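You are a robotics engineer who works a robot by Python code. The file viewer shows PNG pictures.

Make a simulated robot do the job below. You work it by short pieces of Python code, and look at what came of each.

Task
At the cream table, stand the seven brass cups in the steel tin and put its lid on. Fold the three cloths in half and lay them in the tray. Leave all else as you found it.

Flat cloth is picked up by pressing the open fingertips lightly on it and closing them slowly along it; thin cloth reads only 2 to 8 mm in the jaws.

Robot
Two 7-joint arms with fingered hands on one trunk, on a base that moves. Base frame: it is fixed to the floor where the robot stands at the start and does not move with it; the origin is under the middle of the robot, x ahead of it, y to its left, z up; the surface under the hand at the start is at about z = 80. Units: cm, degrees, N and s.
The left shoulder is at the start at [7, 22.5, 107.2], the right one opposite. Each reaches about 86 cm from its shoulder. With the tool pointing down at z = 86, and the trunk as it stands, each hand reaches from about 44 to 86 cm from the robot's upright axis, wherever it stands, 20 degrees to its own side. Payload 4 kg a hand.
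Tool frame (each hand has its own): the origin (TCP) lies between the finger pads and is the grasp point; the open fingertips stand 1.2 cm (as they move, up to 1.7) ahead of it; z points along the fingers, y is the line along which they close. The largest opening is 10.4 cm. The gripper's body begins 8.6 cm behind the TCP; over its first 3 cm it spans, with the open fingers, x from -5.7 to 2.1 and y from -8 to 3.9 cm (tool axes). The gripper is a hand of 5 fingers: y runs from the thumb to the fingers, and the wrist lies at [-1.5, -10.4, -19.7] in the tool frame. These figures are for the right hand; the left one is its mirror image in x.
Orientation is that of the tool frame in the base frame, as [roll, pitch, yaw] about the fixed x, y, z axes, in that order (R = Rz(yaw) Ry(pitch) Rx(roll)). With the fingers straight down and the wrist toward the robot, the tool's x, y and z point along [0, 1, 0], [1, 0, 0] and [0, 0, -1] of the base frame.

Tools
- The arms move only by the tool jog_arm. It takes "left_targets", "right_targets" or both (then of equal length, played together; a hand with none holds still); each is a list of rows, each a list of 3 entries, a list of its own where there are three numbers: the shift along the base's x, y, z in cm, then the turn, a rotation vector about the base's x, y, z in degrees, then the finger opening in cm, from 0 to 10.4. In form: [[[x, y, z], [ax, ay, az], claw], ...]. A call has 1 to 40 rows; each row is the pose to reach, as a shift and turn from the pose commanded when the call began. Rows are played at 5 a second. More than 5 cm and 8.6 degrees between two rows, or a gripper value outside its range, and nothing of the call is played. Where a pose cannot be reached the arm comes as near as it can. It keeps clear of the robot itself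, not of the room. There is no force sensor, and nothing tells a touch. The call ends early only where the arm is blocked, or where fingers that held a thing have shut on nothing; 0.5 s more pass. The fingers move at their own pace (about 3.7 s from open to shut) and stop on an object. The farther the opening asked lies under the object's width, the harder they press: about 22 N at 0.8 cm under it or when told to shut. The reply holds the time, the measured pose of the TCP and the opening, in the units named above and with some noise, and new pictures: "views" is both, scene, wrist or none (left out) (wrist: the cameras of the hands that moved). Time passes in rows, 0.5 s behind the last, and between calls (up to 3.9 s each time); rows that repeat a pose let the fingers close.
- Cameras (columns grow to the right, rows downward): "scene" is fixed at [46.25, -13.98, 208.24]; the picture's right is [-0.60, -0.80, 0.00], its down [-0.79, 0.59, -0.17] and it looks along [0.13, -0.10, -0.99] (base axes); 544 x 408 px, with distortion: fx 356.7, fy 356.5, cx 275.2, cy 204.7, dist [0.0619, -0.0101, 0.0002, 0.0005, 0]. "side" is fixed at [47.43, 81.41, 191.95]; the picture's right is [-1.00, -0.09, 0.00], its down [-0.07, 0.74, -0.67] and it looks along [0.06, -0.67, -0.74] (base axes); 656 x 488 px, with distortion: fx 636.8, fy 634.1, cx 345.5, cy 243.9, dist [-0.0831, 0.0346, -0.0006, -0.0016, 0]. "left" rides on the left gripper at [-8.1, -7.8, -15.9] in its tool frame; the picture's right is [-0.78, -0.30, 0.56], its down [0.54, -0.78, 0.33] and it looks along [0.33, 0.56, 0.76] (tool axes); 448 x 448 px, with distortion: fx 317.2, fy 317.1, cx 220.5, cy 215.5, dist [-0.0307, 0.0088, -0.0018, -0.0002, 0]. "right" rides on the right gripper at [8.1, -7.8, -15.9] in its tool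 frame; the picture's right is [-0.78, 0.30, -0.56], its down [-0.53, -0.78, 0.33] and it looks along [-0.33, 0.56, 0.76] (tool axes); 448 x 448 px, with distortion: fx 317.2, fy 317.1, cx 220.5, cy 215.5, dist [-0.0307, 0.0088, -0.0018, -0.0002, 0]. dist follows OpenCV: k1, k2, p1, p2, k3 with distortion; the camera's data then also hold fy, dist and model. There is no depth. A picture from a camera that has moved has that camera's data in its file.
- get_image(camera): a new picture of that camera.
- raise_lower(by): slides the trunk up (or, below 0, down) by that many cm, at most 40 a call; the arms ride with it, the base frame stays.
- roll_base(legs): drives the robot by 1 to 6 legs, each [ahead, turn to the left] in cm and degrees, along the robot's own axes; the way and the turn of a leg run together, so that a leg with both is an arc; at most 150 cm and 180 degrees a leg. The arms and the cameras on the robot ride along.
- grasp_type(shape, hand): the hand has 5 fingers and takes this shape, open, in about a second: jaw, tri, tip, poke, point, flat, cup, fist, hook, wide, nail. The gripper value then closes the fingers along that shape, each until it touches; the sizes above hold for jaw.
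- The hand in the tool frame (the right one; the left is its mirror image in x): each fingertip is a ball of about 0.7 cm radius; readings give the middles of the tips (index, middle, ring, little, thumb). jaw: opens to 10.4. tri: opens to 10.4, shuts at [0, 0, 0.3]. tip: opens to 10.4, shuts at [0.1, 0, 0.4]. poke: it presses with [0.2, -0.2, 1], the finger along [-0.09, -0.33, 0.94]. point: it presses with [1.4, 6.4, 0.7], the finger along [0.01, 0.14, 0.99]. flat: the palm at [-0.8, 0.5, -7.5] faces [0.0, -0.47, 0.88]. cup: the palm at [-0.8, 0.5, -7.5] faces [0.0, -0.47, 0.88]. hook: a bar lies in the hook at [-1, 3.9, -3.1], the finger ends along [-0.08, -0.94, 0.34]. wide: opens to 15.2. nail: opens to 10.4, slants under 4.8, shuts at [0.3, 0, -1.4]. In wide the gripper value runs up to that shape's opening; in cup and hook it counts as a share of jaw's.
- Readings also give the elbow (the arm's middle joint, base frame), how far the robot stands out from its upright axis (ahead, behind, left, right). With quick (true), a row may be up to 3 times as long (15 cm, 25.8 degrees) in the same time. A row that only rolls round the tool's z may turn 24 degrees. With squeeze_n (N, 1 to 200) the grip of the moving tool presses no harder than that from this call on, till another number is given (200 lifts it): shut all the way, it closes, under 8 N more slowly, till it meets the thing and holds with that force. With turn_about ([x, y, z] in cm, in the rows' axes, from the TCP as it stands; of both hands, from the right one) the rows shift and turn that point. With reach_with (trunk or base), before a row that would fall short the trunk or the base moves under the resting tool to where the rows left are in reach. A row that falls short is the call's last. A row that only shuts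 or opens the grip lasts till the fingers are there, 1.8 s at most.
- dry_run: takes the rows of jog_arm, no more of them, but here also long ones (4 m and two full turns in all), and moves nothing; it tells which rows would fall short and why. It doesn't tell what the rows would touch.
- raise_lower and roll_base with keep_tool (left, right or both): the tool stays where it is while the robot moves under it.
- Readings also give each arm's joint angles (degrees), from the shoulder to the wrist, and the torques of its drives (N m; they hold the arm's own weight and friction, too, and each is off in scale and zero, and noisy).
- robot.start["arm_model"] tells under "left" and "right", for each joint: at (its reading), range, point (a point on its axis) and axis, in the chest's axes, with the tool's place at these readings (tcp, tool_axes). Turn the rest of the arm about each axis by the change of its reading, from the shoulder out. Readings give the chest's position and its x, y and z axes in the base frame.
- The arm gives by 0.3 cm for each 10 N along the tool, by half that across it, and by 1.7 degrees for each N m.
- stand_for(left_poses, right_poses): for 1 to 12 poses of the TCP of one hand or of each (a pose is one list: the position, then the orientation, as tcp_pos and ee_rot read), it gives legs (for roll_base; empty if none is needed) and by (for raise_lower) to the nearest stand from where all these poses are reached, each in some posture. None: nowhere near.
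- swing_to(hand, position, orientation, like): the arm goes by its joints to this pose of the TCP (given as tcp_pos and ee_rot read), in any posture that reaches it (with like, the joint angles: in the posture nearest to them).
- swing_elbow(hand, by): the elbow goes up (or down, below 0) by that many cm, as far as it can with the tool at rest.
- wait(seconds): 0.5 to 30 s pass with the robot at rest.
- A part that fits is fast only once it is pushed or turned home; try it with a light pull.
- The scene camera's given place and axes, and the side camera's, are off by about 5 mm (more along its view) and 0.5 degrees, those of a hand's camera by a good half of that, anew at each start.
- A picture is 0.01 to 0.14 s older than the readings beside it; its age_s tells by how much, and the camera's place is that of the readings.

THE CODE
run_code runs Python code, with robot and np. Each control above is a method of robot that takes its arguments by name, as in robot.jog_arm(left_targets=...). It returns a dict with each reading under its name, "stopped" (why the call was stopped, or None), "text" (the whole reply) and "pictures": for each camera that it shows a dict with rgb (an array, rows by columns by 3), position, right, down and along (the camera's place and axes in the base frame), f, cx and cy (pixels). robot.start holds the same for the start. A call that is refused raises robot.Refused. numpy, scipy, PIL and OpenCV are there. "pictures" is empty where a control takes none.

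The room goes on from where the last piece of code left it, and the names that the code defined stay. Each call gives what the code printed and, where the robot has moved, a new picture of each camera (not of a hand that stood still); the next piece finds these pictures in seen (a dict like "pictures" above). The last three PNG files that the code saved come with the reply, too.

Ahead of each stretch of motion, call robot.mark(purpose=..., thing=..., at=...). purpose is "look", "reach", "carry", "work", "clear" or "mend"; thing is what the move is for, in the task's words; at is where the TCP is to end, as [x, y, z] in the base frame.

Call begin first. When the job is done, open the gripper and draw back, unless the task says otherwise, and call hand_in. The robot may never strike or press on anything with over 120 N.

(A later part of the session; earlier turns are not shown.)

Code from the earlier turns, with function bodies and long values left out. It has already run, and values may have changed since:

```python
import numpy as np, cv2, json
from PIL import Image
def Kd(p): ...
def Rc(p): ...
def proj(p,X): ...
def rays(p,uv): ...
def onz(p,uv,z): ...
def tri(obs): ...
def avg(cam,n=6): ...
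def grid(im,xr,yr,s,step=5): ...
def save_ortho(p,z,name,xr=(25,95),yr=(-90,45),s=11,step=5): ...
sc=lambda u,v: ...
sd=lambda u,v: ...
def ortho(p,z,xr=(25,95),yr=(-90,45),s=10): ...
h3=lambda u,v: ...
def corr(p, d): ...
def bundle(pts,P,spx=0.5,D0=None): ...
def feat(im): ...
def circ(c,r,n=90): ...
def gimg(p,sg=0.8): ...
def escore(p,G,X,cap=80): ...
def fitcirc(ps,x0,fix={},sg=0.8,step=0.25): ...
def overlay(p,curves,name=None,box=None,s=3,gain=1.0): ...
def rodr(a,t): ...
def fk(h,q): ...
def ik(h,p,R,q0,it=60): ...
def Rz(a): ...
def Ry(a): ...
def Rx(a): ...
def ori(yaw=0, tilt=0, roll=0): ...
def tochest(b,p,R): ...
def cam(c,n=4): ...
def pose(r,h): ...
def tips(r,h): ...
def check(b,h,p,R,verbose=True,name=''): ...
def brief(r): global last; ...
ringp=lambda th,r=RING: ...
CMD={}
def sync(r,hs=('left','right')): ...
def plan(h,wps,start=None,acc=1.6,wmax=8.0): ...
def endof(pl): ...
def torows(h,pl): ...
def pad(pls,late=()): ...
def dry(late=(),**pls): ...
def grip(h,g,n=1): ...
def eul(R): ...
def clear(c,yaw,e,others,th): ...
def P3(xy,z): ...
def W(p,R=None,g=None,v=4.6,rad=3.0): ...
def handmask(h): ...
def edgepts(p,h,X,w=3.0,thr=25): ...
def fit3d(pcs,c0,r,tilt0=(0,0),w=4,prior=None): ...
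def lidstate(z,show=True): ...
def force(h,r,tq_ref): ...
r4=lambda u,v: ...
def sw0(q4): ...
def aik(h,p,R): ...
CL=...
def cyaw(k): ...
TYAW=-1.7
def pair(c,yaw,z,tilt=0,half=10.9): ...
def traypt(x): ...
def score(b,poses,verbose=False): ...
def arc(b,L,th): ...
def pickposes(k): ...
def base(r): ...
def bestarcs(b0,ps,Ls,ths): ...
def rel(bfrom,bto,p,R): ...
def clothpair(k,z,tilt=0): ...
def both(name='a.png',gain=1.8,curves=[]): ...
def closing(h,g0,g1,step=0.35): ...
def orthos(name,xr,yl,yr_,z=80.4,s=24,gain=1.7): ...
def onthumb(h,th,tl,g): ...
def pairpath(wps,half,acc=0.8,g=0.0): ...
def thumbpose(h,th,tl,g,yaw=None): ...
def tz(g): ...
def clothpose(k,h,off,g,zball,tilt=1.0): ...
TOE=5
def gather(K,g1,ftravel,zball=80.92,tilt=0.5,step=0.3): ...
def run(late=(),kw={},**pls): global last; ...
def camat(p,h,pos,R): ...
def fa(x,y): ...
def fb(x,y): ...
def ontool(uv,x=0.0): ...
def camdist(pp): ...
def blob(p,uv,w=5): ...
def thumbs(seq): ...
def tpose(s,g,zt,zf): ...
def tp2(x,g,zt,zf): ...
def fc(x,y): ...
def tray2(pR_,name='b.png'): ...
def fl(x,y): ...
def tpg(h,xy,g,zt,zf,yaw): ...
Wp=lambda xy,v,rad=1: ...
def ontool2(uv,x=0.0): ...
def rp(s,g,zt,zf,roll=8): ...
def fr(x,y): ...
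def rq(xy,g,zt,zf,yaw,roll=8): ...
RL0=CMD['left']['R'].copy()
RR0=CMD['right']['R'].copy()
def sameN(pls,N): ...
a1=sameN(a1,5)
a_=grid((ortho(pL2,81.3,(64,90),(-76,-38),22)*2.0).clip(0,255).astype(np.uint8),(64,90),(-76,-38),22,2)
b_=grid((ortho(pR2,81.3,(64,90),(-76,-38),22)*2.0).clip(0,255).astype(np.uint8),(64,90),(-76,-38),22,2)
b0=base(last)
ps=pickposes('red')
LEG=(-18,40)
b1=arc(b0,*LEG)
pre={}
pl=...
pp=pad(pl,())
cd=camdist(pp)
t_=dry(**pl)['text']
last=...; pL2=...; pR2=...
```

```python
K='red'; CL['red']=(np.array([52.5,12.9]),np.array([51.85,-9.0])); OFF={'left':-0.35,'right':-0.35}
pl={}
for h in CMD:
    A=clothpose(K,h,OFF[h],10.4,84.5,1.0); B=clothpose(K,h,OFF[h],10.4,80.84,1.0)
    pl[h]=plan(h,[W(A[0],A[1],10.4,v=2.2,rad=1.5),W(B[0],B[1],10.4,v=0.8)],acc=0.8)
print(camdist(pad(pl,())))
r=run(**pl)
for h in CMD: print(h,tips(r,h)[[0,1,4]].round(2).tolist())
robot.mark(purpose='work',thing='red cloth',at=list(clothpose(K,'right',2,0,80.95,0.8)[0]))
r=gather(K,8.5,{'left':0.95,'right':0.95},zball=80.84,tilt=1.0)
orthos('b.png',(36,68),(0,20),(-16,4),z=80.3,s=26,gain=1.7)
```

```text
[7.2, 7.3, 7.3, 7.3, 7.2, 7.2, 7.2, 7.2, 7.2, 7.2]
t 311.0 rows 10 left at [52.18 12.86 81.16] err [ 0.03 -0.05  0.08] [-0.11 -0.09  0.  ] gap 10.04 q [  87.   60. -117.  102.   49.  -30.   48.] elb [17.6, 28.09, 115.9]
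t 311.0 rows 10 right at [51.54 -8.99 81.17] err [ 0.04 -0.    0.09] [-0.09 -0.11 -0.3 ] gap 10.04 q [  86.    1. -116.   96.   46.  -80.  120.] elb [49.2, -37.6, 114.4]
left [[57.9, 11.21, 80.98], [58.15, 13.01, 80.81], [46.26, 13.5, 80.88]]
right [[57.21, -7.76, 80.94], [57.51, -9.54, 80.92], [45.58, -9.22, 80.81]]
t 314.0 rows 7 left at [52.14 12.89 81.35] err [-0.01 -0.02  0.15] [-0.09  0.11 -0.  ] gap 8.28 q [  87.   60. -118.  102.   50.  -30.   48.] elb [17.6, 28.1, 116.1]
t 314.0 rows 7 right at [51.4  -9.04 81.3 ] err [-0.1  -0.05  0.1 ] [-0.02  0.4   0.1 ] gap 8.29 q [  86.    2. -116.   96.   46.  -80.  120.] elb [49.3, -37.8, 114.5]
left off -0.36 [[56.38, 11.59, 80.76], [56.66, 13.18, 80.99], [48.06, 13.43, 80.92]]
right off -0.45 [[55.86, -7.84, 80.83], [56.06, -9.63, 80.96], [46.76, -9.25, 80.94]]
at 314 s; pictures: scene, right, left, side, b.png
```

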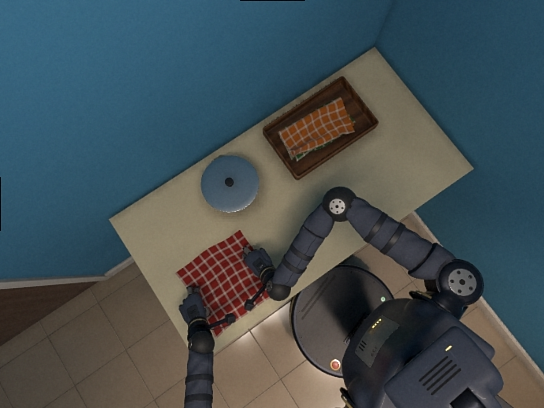

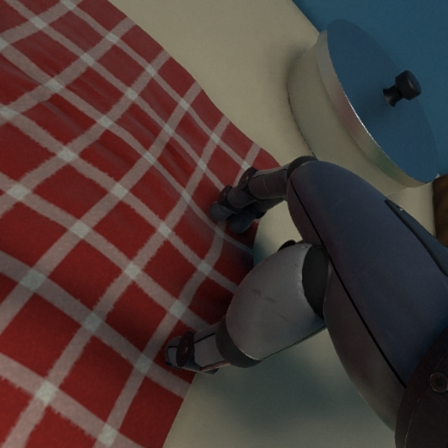

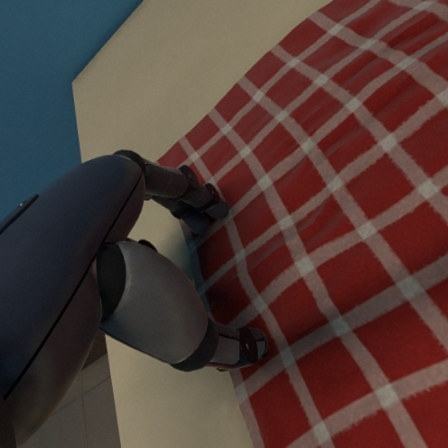

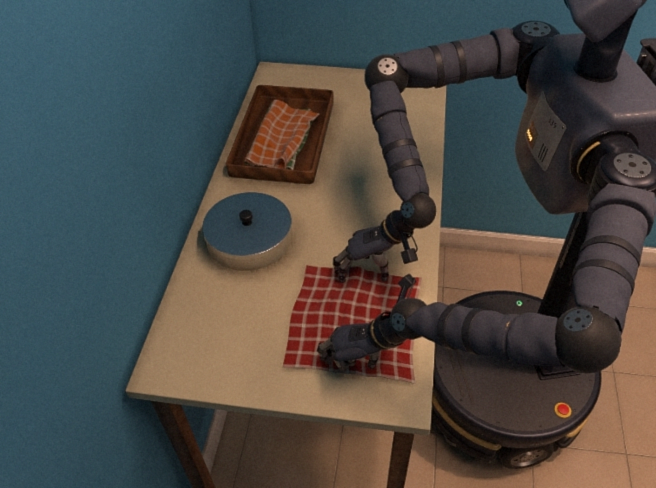

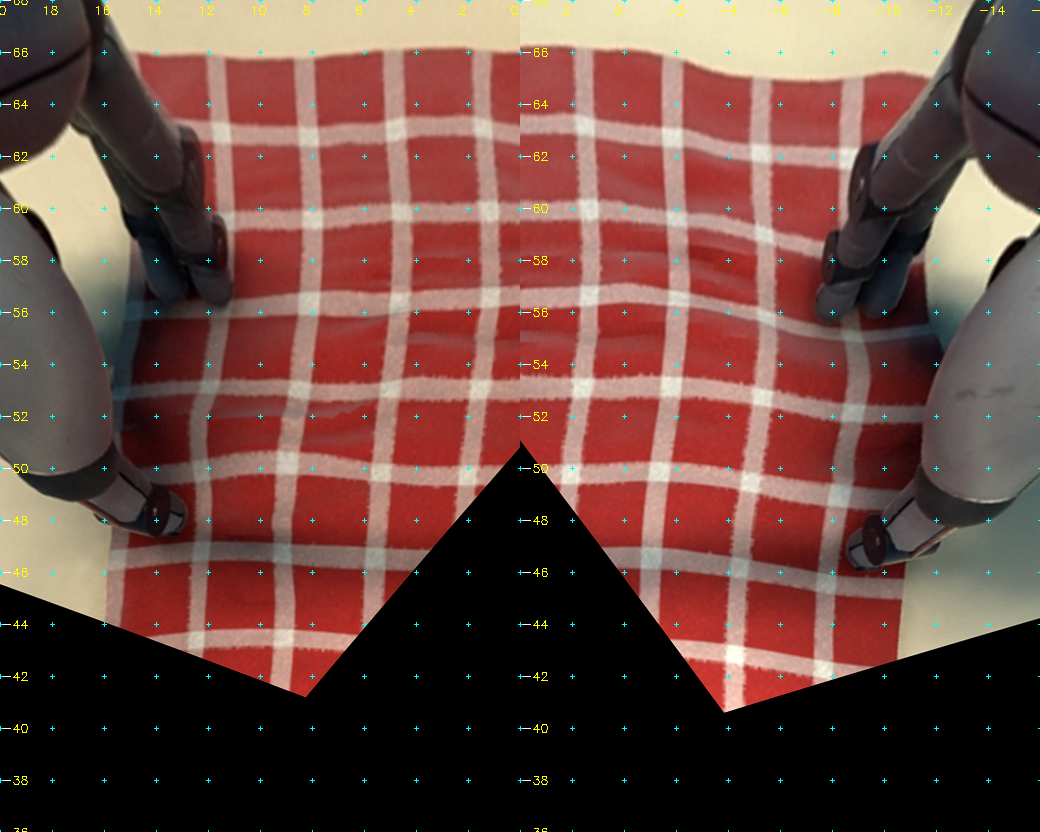

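```python
for h in CMD: CMD[h]['g']=8.3
r=gather(K,5.6,{'left':0.6,'right':0.6},zball=80.87,tilt=0.6)
orthos('b.png',(38,68),(0,20),(-16,4),z=80.3,s=26,gain=1.7)
```

```text
t 318.4 rows 9 left at [52.77 12.81 81.27] err [-0.12 -0.08  0.06] [-0.12 -0.19  0.  ] gap 6.63 q [  87.   58. -118.  101.   51.  -30.   47.] elb [18.2, 27.9, 116.0]
t 318.4 rows 9 right at [51.92 -9.05 81.31] err [-0.23 -0.04  0.1 ] [-0.02  0.3   0.  ] gap 5.19 q [  86.    2. -116.   96.   46.  -80.  119.] elb [49.4, -38.0, 114.5]
STOPPED stopped in row 7 (left hand): the held thing left the tool; the commanded pose is now the measured one
left off 0.27 [[56.38, 11.48, 80.93], [56.65, 13.24, 80.94], [48.49, 13.48, 80.86]]
right off 0.07 [[55.24, -7.93, 80.99], [55.18, -9.68, 80.89], [48.61, -9.26, 80.98]]
at 319 s; pictures: scene, right, left, side, b.png
```

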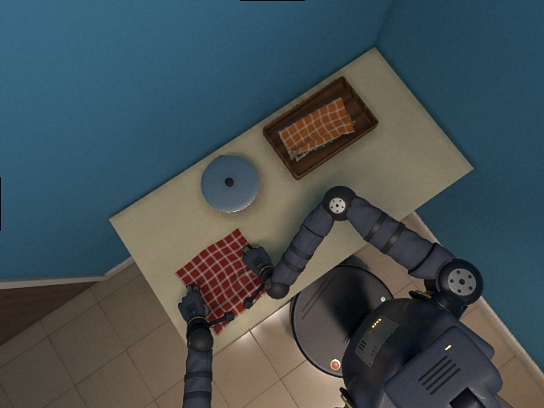

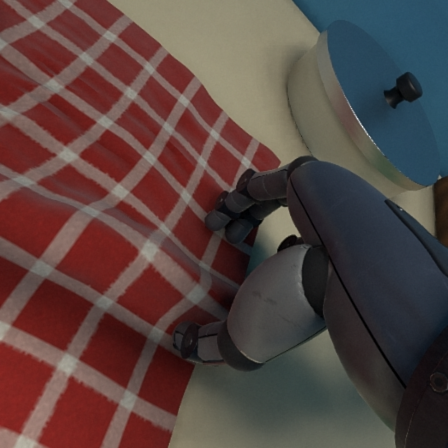

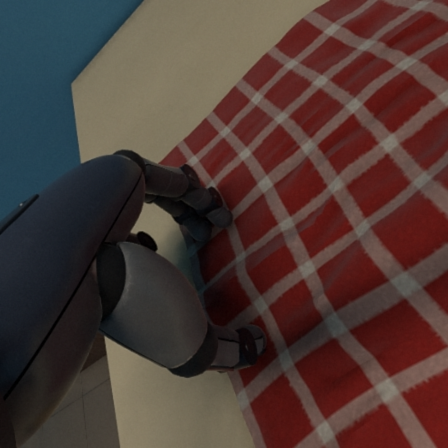

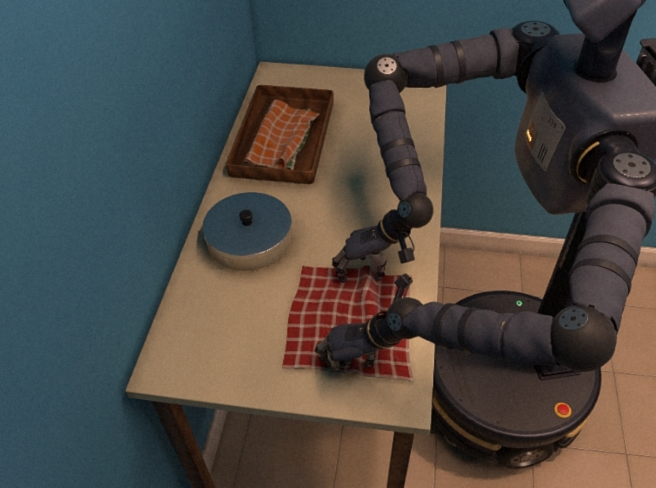

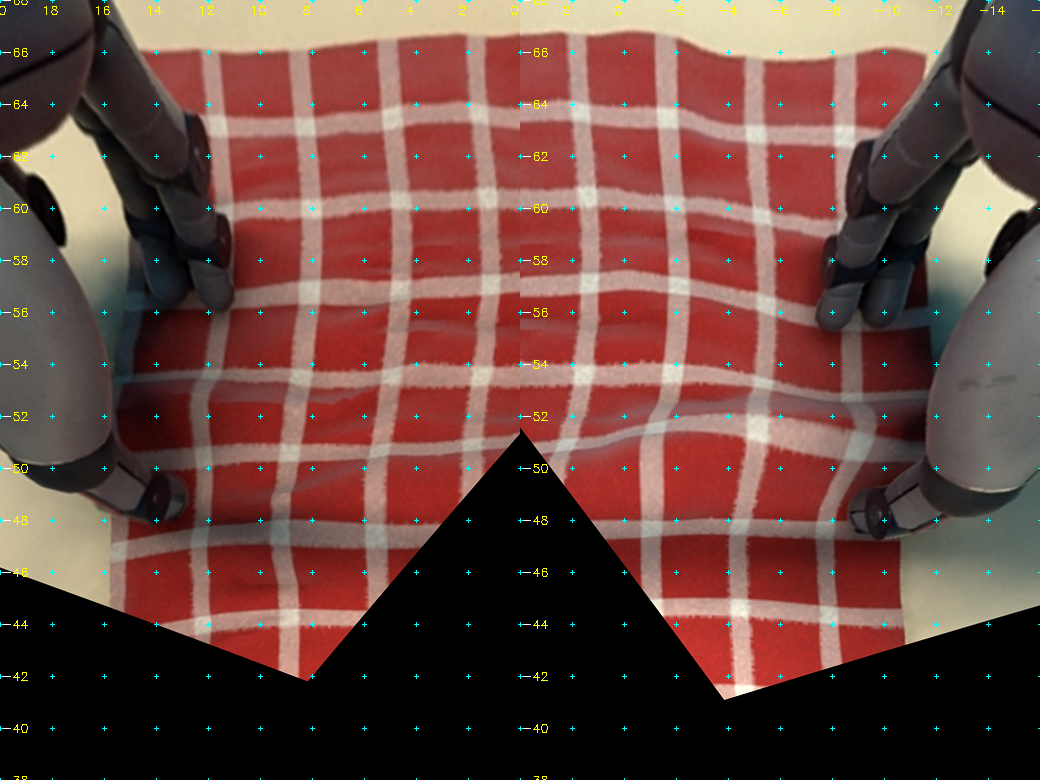

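```python
r=gather(K,3.0,{'left':0.5,'right':0.0},zball={'left':80.88,'right':80.95},tilt=-0.8,step=0.35)
orthos('b.png',(38,68),(0,20),(-16,4),z=80.3,s=26,gain=1.7)
```

```text
t 321.6 rows 11 left at [54.06 12.88 81.27] err [-0.03  0.03  0.12] [ 0.08 -0.21 -0.  ] gap 2.96 q [  88.   56. -118.   98.   56.  -30.   44.] elb [19.7, 27.3, 116.3]
t 321.6 rows 11 right at [53.01 -9.02 81.25] err [-0.01  0.01  0.03] [ 0.21 -0.19 -0.  ] gap 2.81 q [  86.    3. -115.   94.   47.  -78.  116.] elb [49.5, -38.4, 114.5]
left off 1.56 [[55.98, 11.89, 80.8], [56.37, 13.48, 80.77], [51.69, 13.11, 80.99]]
right off 1.16 [[55.07, -8.08, 81.03], [55.06, -9.81, 80.97], [51.28, -9.17, 81.04]]
at 322 s; pictures: scene, right, left, side, b.png
```

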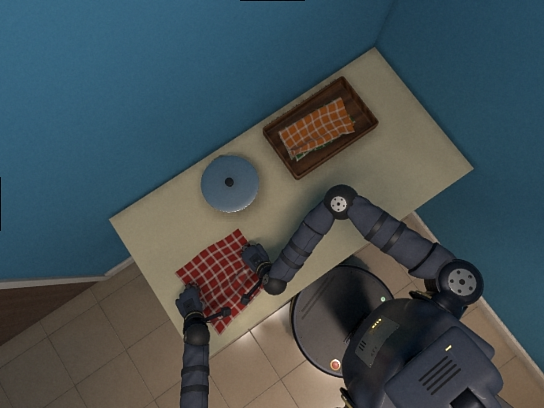

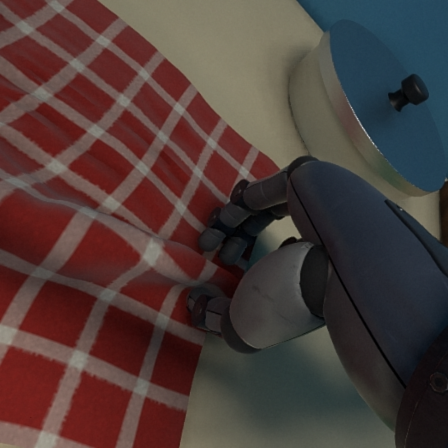

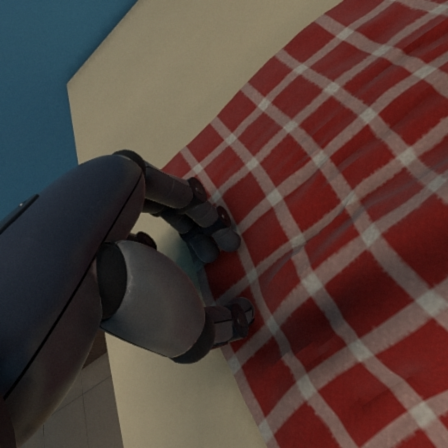

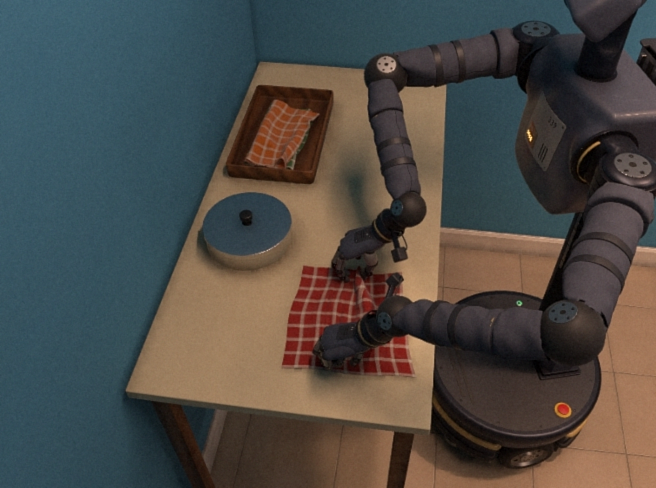

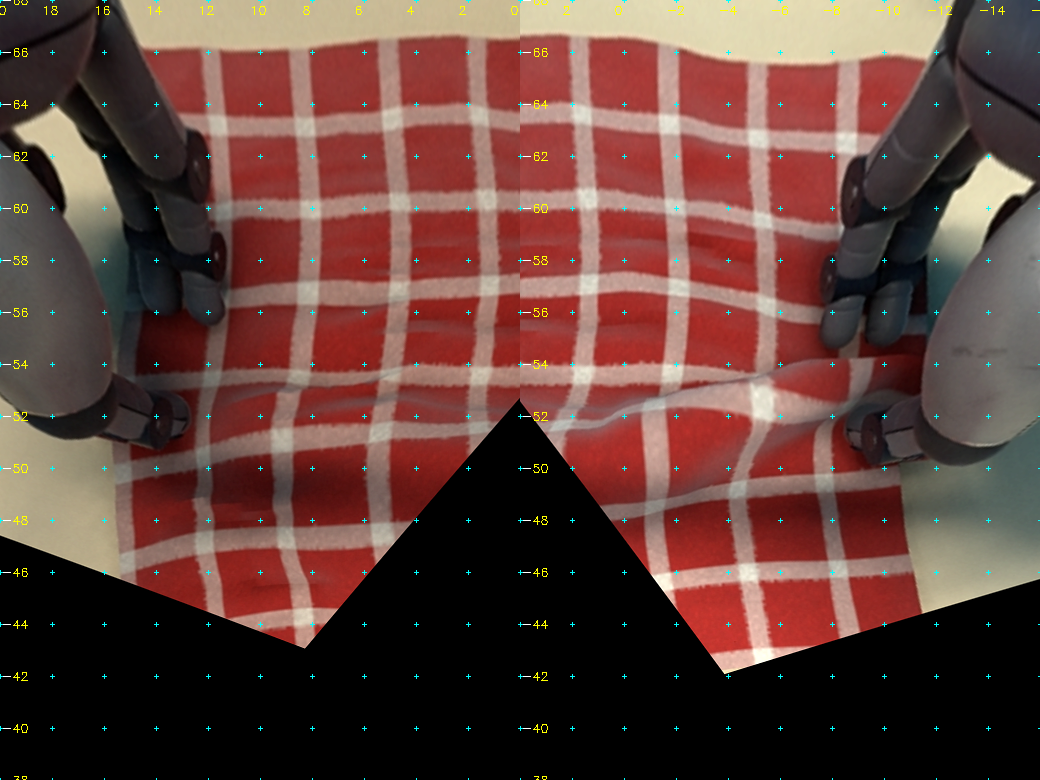

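```python
yL=cyaw(K)-TOE; uL=Rz(yL)[:2,0]; tp_=tips(last,'left'); F=(tp_[0,:2]+tp_[1,:2])/2; 
Fc=CMD['left']['p'][:2]+uL*(3.0/2+0.7)
def lp(g,zt,zf,df=0): return tpg('left',Fc+uL*(df-(g+1.4)),g,zt,zf,yL)
pl=[lp(g,zt,80.9) for g,zt in [(3.3,81.25),(3.85,81.45),(4.4,81.55),(4.95,81.55),(5.5,81.55),(6.05,81.5),(6.6,81.4),(7.15,81.2),(7.4,80.9)]]+[lp(7.4,80.68,80.8)]
pl+=[lp(7.4-0.35*i,80.68,80.8) for i in range(1,8)]
robot.mark(purpose='mend',thing='red cloth',at=list(pl[-1][0]))
try: r=run(left=pl)
except RuntimeError: r=last; CMD['left']['g']=r['left_finger_gap']
print(tips(r,'left')[[0,1,4]].round(2).tolist())
orthos('b.png',(38,68),(0,20),(-16,4),z=80.3,s=26,gain=1.7)
```

```text
t 325.5 rows 17 left at [53.34 12.86 81.29] err [ 0.23 -0.11  0.24] [-0.16  0.35  0.1 ] gap 5.07 q [  87.   58. -117.  100.   51.  -29.   47.] elb [18.4, 27.8, 115.8]
[[56.4, 11.59, 80.96], [56.56, 13.36, 80.96], [49.94, 13.19, 80.89]]
at 326 s; pictures: scene, left, side, b.png
```

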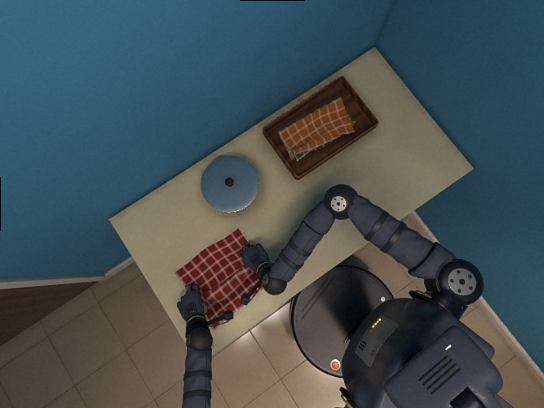

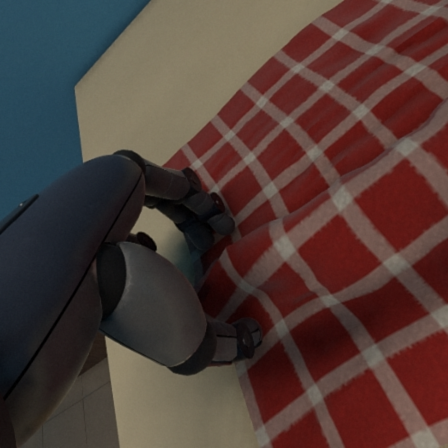

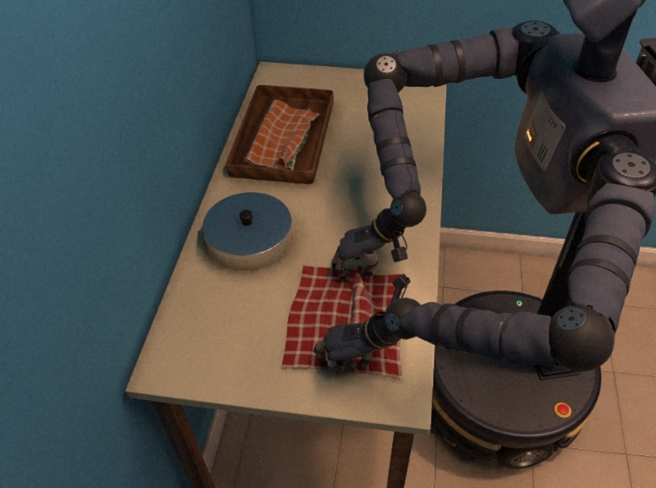

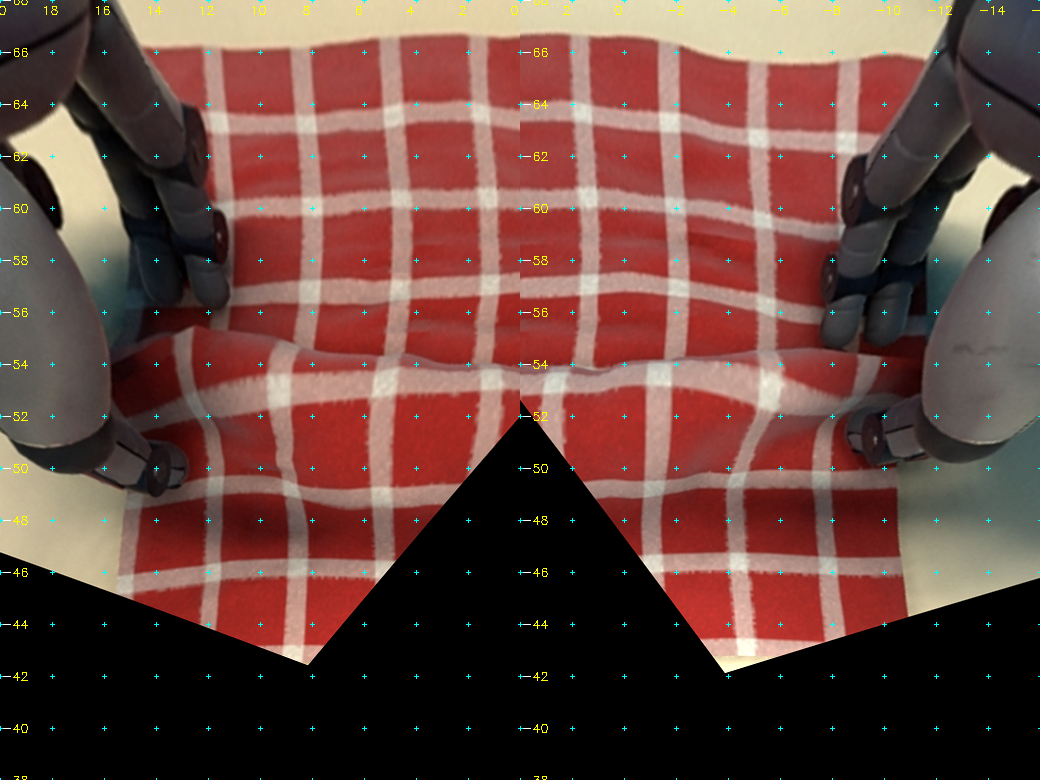

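```python
for i,h in enumerate(['left','right']):
    OFF[h]=float((pose(last,h)[0][:2]-CL[K][i])@Rz(cyaw(K))[:2,0]); CMD[h]['g']=last[h+'_finger_gap']
robot.mark(purpose='work',thing='red cloth',at=list(clothpose(K,'right',2.2,0,80.95,0.8)[0]))
r=gather(K,0.0,{'left':0.9,'right':0.4},zball={'left':80.85,'right':80.9},tilt=0.8,step=0.36)
orthos('b.png',(38,68),(0,20),(-16,4),z=80.3,s=26,gain=1.7)
_=both('a.png',1.7)
```

```text
t 329.1 rows 14 left at [54.95 12.78 81.2 ] err [-0.02 -0.05  0.12] [ 0.09 -0.11  0.1 ] gap 0.72 q [  88.   55. -118.   97.   54.  -28.   46.] elb [20.2, 27.1, 116.2]
t 329.1 rows 14 right at [53.81 -8.97 81.22] err [-0.12  0.09  0.09] [ 0.12 -0.29  0.2 ] gap 0.55 q [  85.    2. -116.   93.   46.  -78.  116.] elb [49.4, -38.3, 114.4]
left off 2.45 [[55.71, 11.79, 80.92], [55.82, 13.57, 81.01], [54.42, 12.62, 81.05]]
right off 1.96 [[54.7, -8.08, 80.81], [54.74, -9.77, 80.89], [53.26, -8.89, 81.11]]
at 329 s; pictures: scene, right, left, side, b.png, a.png
```

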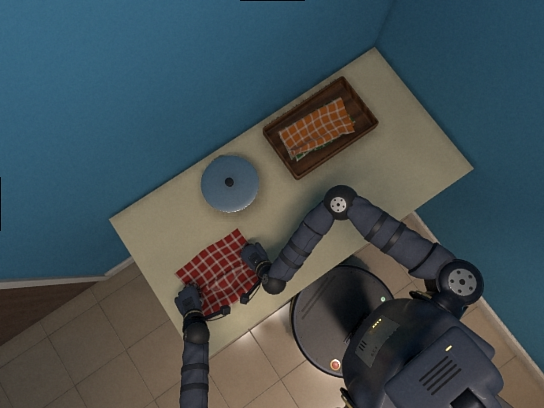

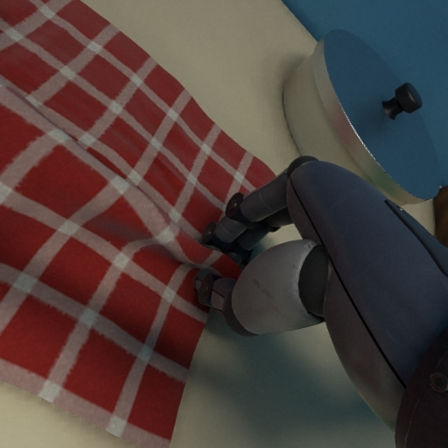

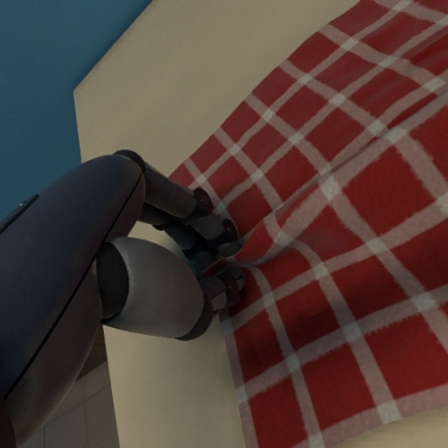

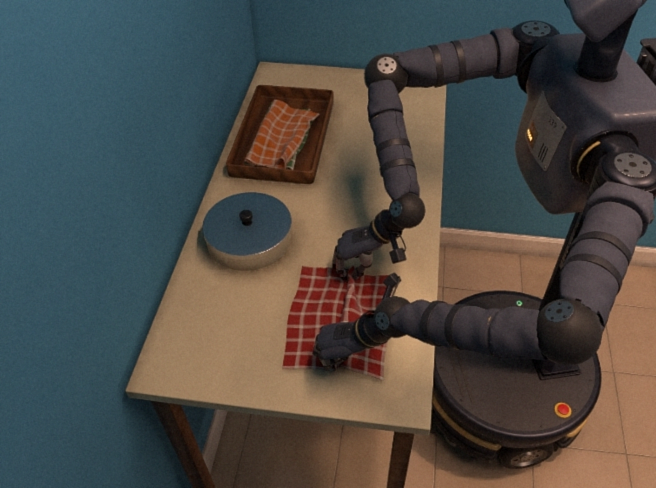

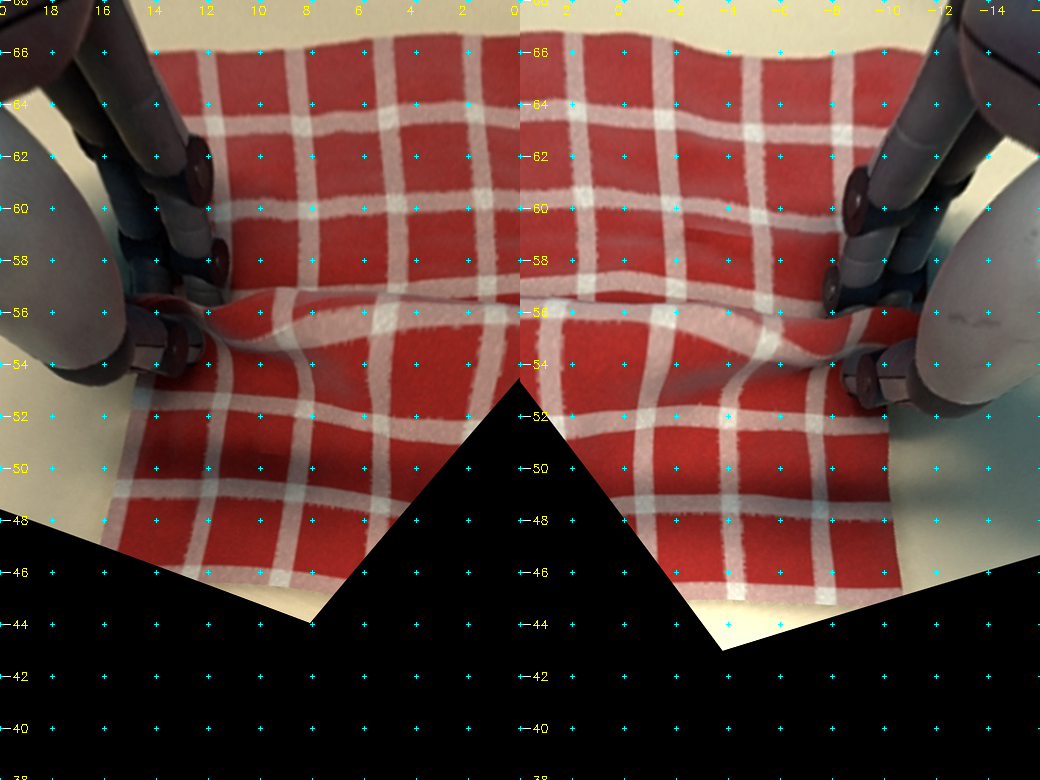

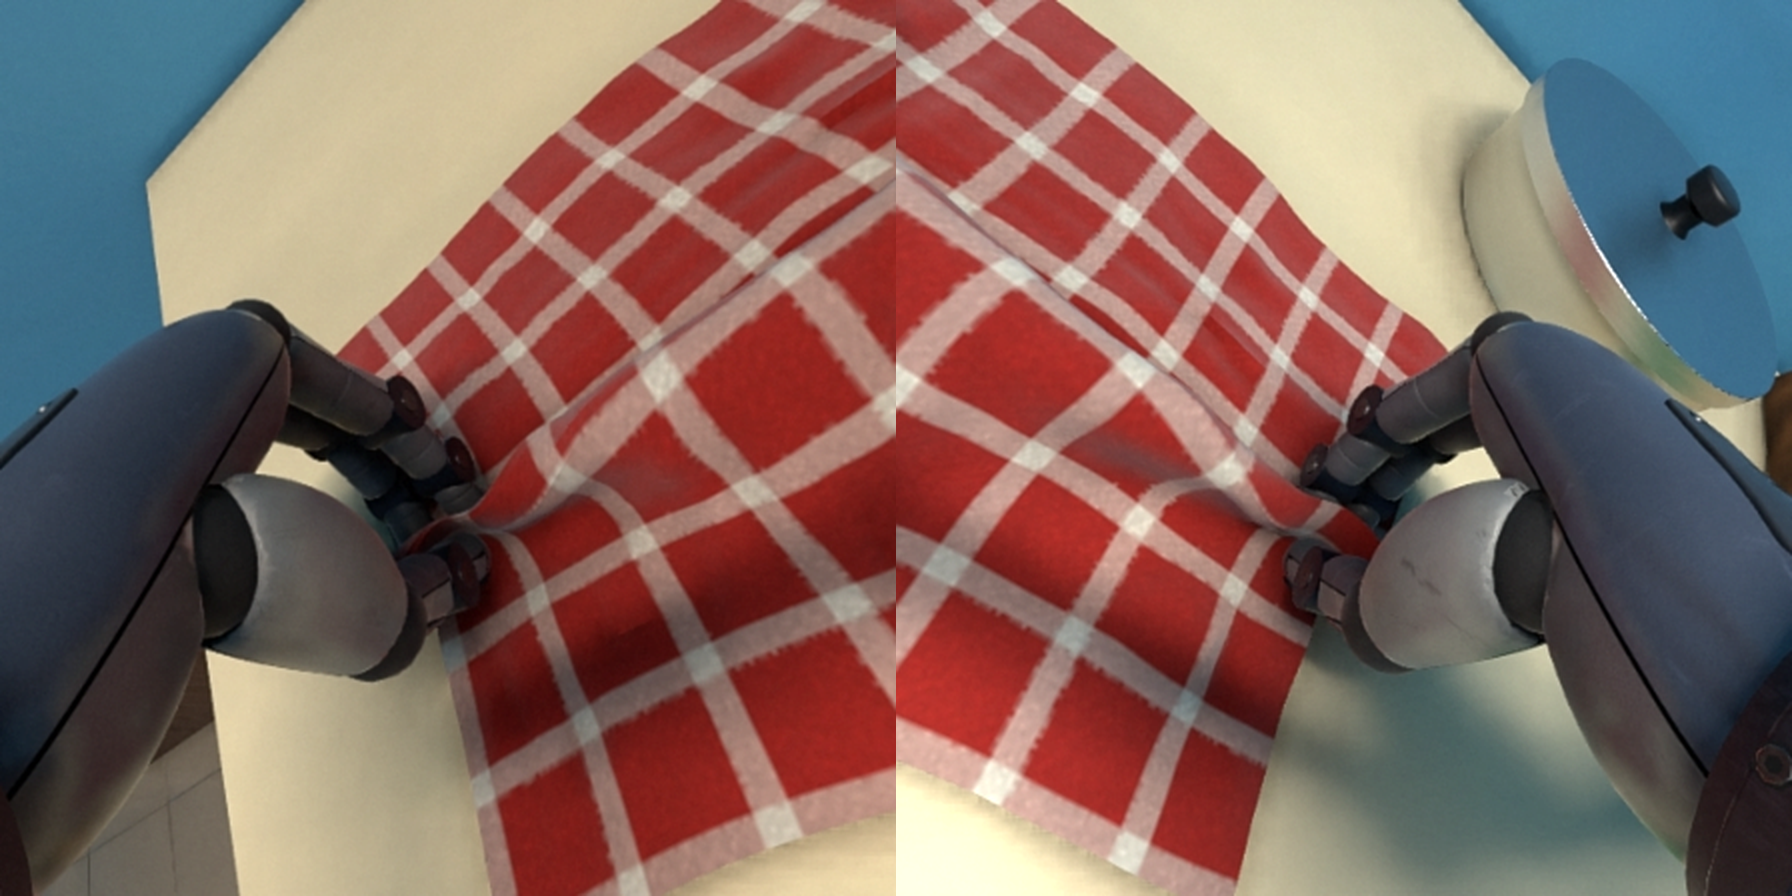

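```python
b0=base(last); print(b0)
d_=CMD['left']['p']-CMD['right']['p']; half=np.linalg.norm(d_[:2])/2-0.05; yw=np.degrees(np.arctan2(-d_[0],d_[1])); cen=(CMD['left']['p'][:2]+CMD['right']['p'][:2])/2; print(half,yw,cen)
lay=[pair(traypt(x),TYAW,z,0,half) for x,z in [(61,98),(66,94.5),(72,92.5),(76,89),(80,85.5),(80.5,84),(80,92)]]
for L in (14,15,16,17):
    print([(L,th,round(score(arc(b0,L,th),lay))) for th in (-38,-40,-42,-44,-46)])
LEG=(16,-42); b1=arc(b0,*LEG); print(np.round(b1,1))
tgt=pair(traypt(59),TYAW,98.3,0,half); pre={h:rel(b0,b1,*tgt[h]) for h in CMD}
for h in CMD: print(h,pre[h][0],[rel(arc(b0,LEG[0]*a,LEG[1]*a),b0,*pre[h])[0].round(0).tolist()[:2] for a in (0.25,0.5,0.75,1)])
print(round(score(b0,[pre])))
```

```text
(5.27, -26.56, 14.082103428637595, 10.670000000000002)
10.906606320445503 -2.7341121694435726 [54.45  1.88]
[(14, -38, 16), (14, -40, 16), (14, -42, 16), (14, -44, 16), (14, -46, 15)]
[(15, -38, 15), (15, -40, 15), (15, -42, 16), (15, -44, 16), (15, -46, 16)]
[(16, -38, 15), (16, -40, 15), (16, -42, 15), (16, -44, 15), (16, -46, 15)]
[(17, -38, 14), (17, -40, 15), (17, -42, 15), (17, -44, 15), (17, -46, 15)]
[ 20.8 -28.4 -27.9  10.7]
left [ 45.96 -14.17  98.3 ] [[51.0, -21.0], [56.0, -29.0], [58.0, -38.0], [59.0, -46.0]]
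right [ 60.07 -30.81  98.3 ] [[62.0, -40.0], [63.0, -50.0], [62.0, -59.0], [59.0, -68.0]]
14
at 329 s; pictures: none, as the robot has not moved
```

```python
LEG=(15,-43); b1=arc(b0,*LEG)
tgt=pair(traypt(59),TYAW,98.3,0,half); pre={h:rel(b0,b1,*tgt[h]) for h in CMD}
cpre=(pre['left'][0][:2]+pre['right'][0][:2])/2; ypre=TYAW+43
for h in CMD: CMD[h]['g']=0.0
PT=[0.8]
pl=pairpath([(cen+[0.3,0],yw,96.5,0,1.4,2.0),(cpre,ypre,98.3,0,2.4,1)],half,acc=0.5)
print(len(pl['left']),camdist(pl)[::4]); t_=dry(**pl)['text']
if 'every row is in reach' in t_:
    robot.mark(purpose='carry',thing='red cloth',at=list(pair(traypt(80),TYAW,84.0,0,half)['right'][0]))
    r=run(**pl); PT=[0]
    _=both('a.png',1.7)
    p=cam('side',3); overlay(p,[],'b.png',(200,100,500,340),4,1.5)
```

```text
34 [7.2, 7.1, 7.0, 7.0, 7.0, 7.0, 7.0, 7.0, 7.0]
dry: every row is in reach
left fingertips at the last pose, as now bent (base frame): [[47.8, -13.0, 97.9], [46.6, -11.6, 98.1], [44.7, -11.1, 104.8], [43.9, -10.1, 105.3], [46.2, -13.2, 98.2]]
right fingertips at the last pose, as now bent (base frame): [[60.9, -28.0, 97.9], [62.1, -29.1, 98.0], [62.4, -31.2, 104.9], [63.2, -32.1, 105.3], [60.5, -29.4, 98.2]]
t 336.3 rows 34 left at [ 46.55 -12.8   98.33] err [ 0.08 -0.02  0.03] [-0.04  0.22  0.  ] gap 0.34 q [ 107.   17. -104.  123.   69.  -96.  128.] elb [34.8, 12.0, 126.6]
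t 336.3 rows 34 right at [ 60.96 -29.18  98.26] err [ 0.09 -0.02 -0.04] [ 0.14 -0.14  0.  ] gap 0.59 q [ 106.   54. -109.  114.   75.  -48.   36.] elb [43.7, -66.4, 122.8]
at 337 s; pictures: scene, right, left, side, a.png, b.png
```

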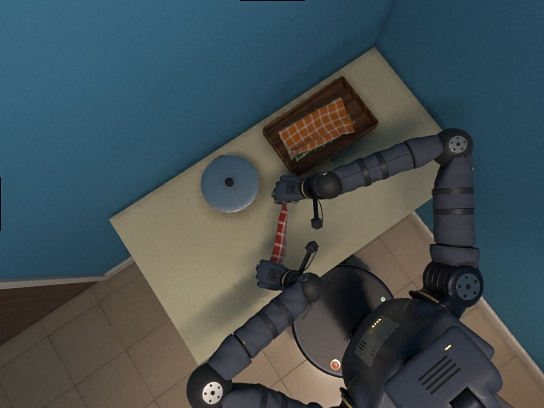

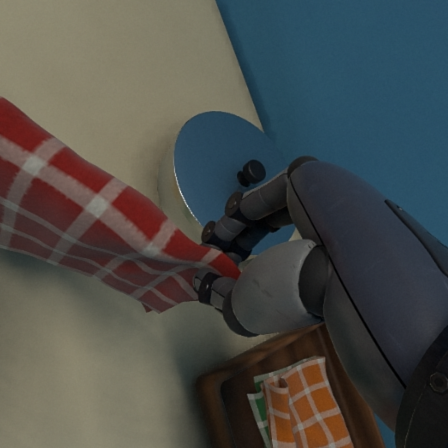

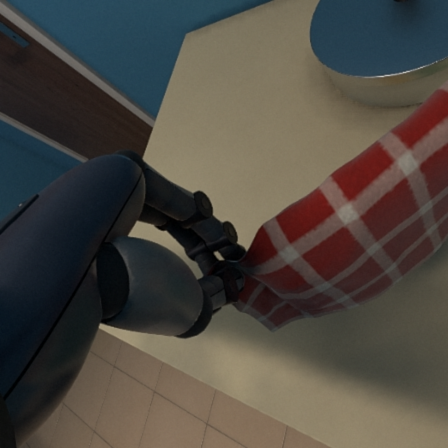

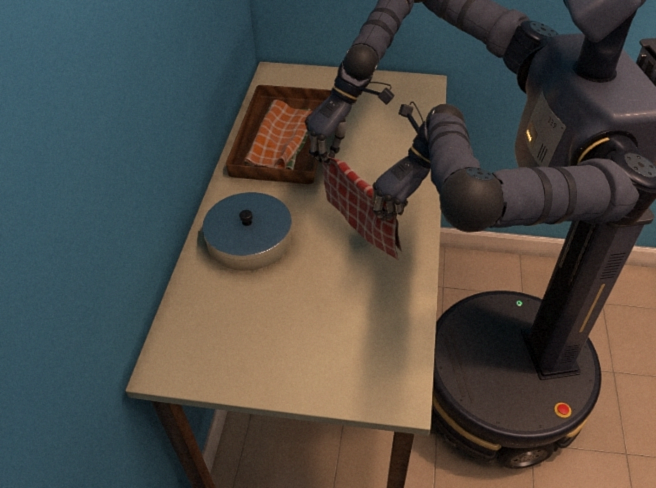

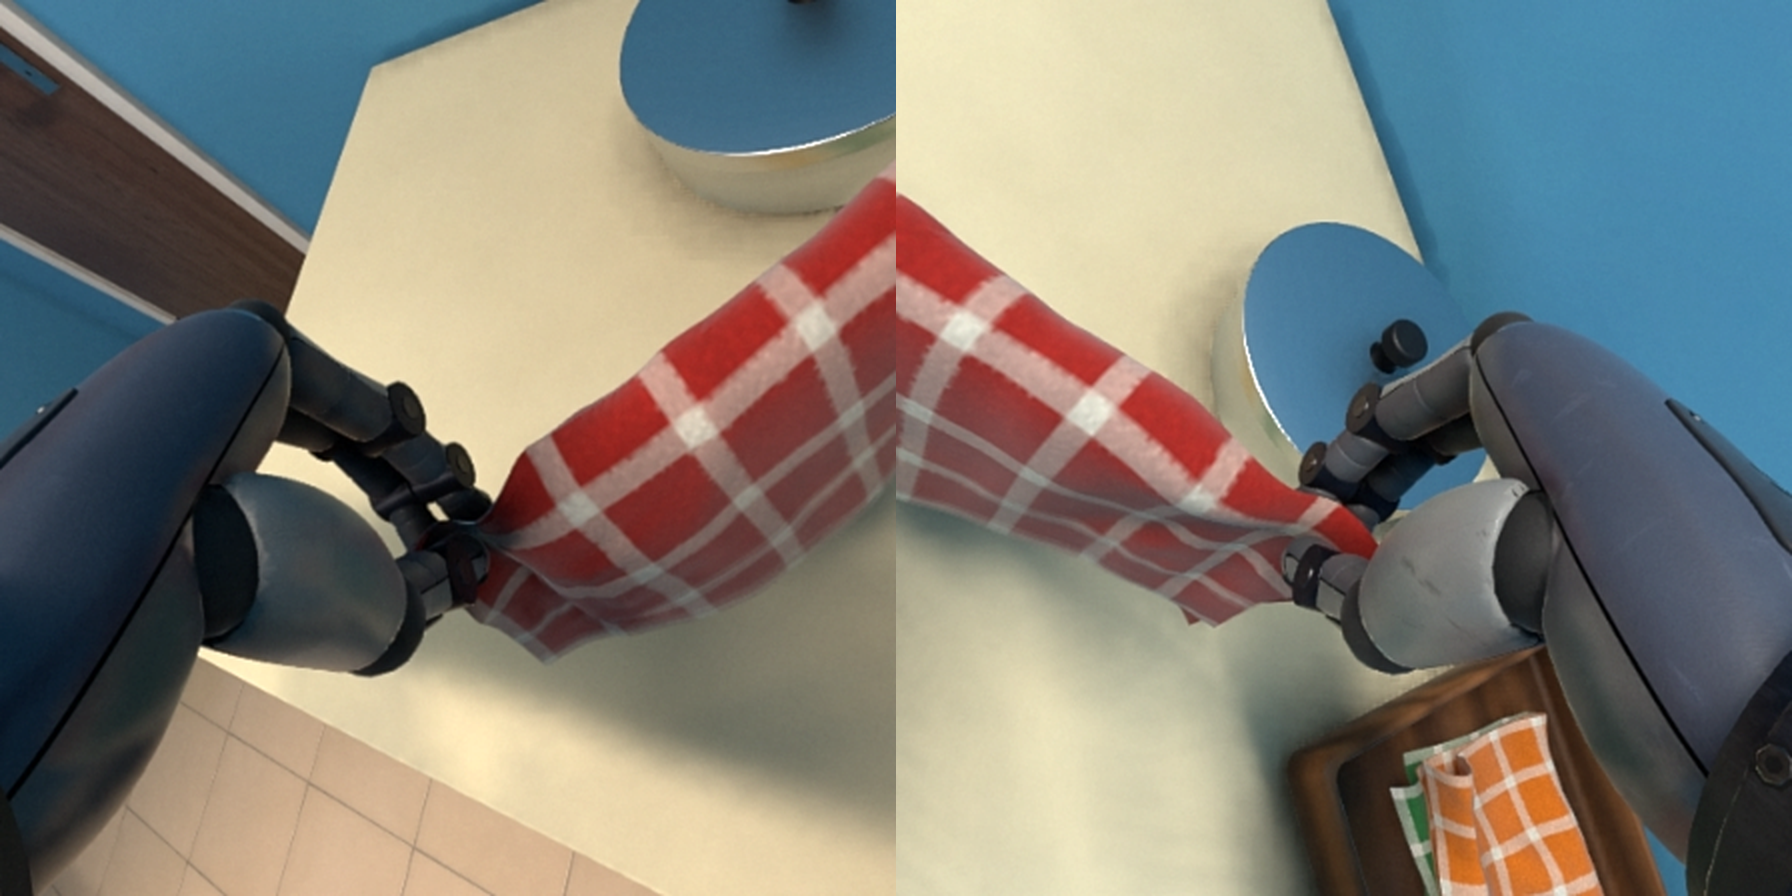

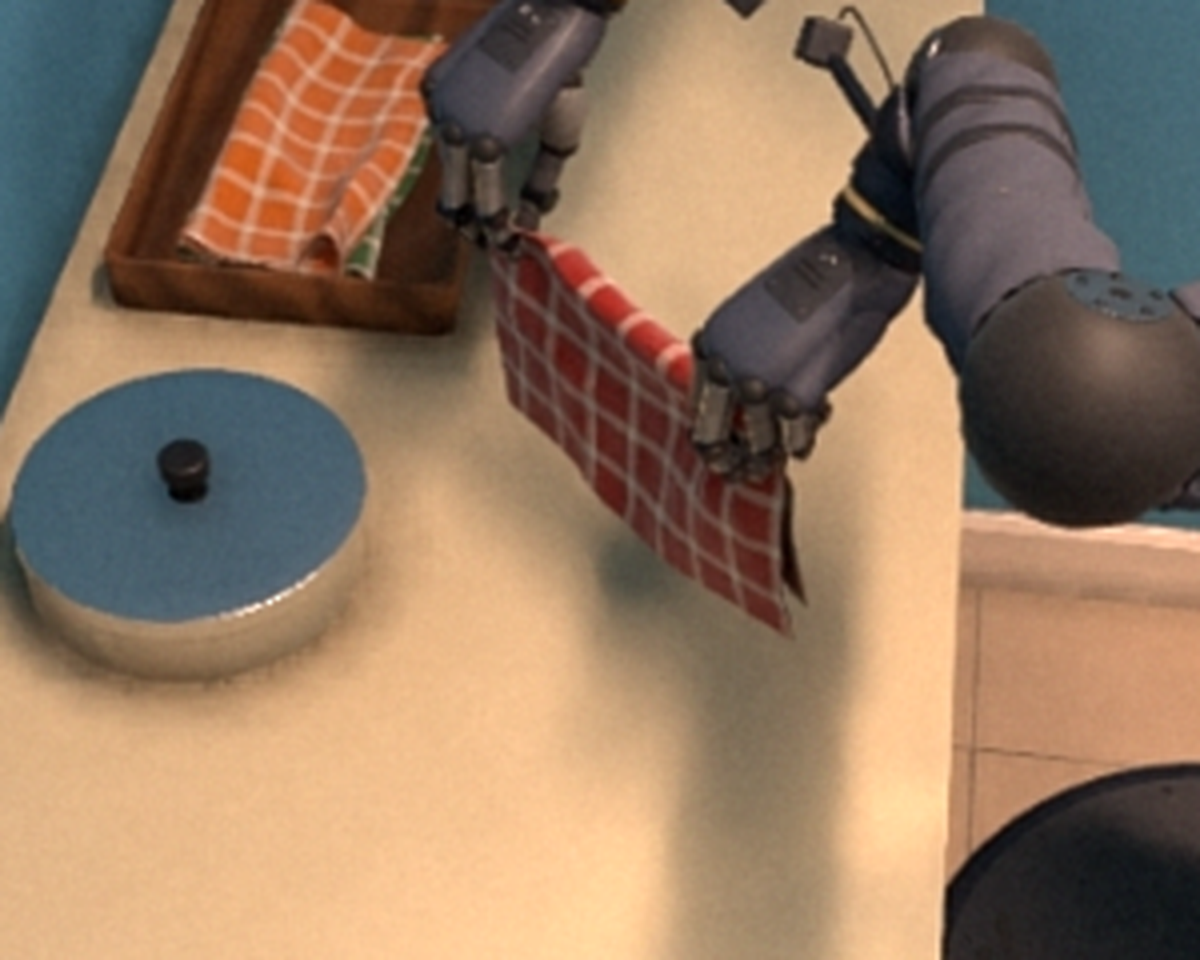

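```python
pL2=cam('left',4)
overlay(pL2,[],'a.png',(170,200,310,340),7,3.0)
for h in CMD: print(h,((tips(last,h)-pose(last,h)[0])@pose(last,h)[1])[[0,1,4]].round(2).tolist())
p=cam('side',4); overlay(p,[],'b.png',(360,180,420,265),11,1.8)
```

```text
left [[-0.92, 0.83, 0.34], [0.79, 0.72, 0.3], [-0.08, -0.37, 0.14]]
right [[0.73, 0.9, 0.38], [-0.77, 0.8, 0.33], [0.11, -0.55, 0.1]]
at 337 s; pictures: a.png, b.png
```

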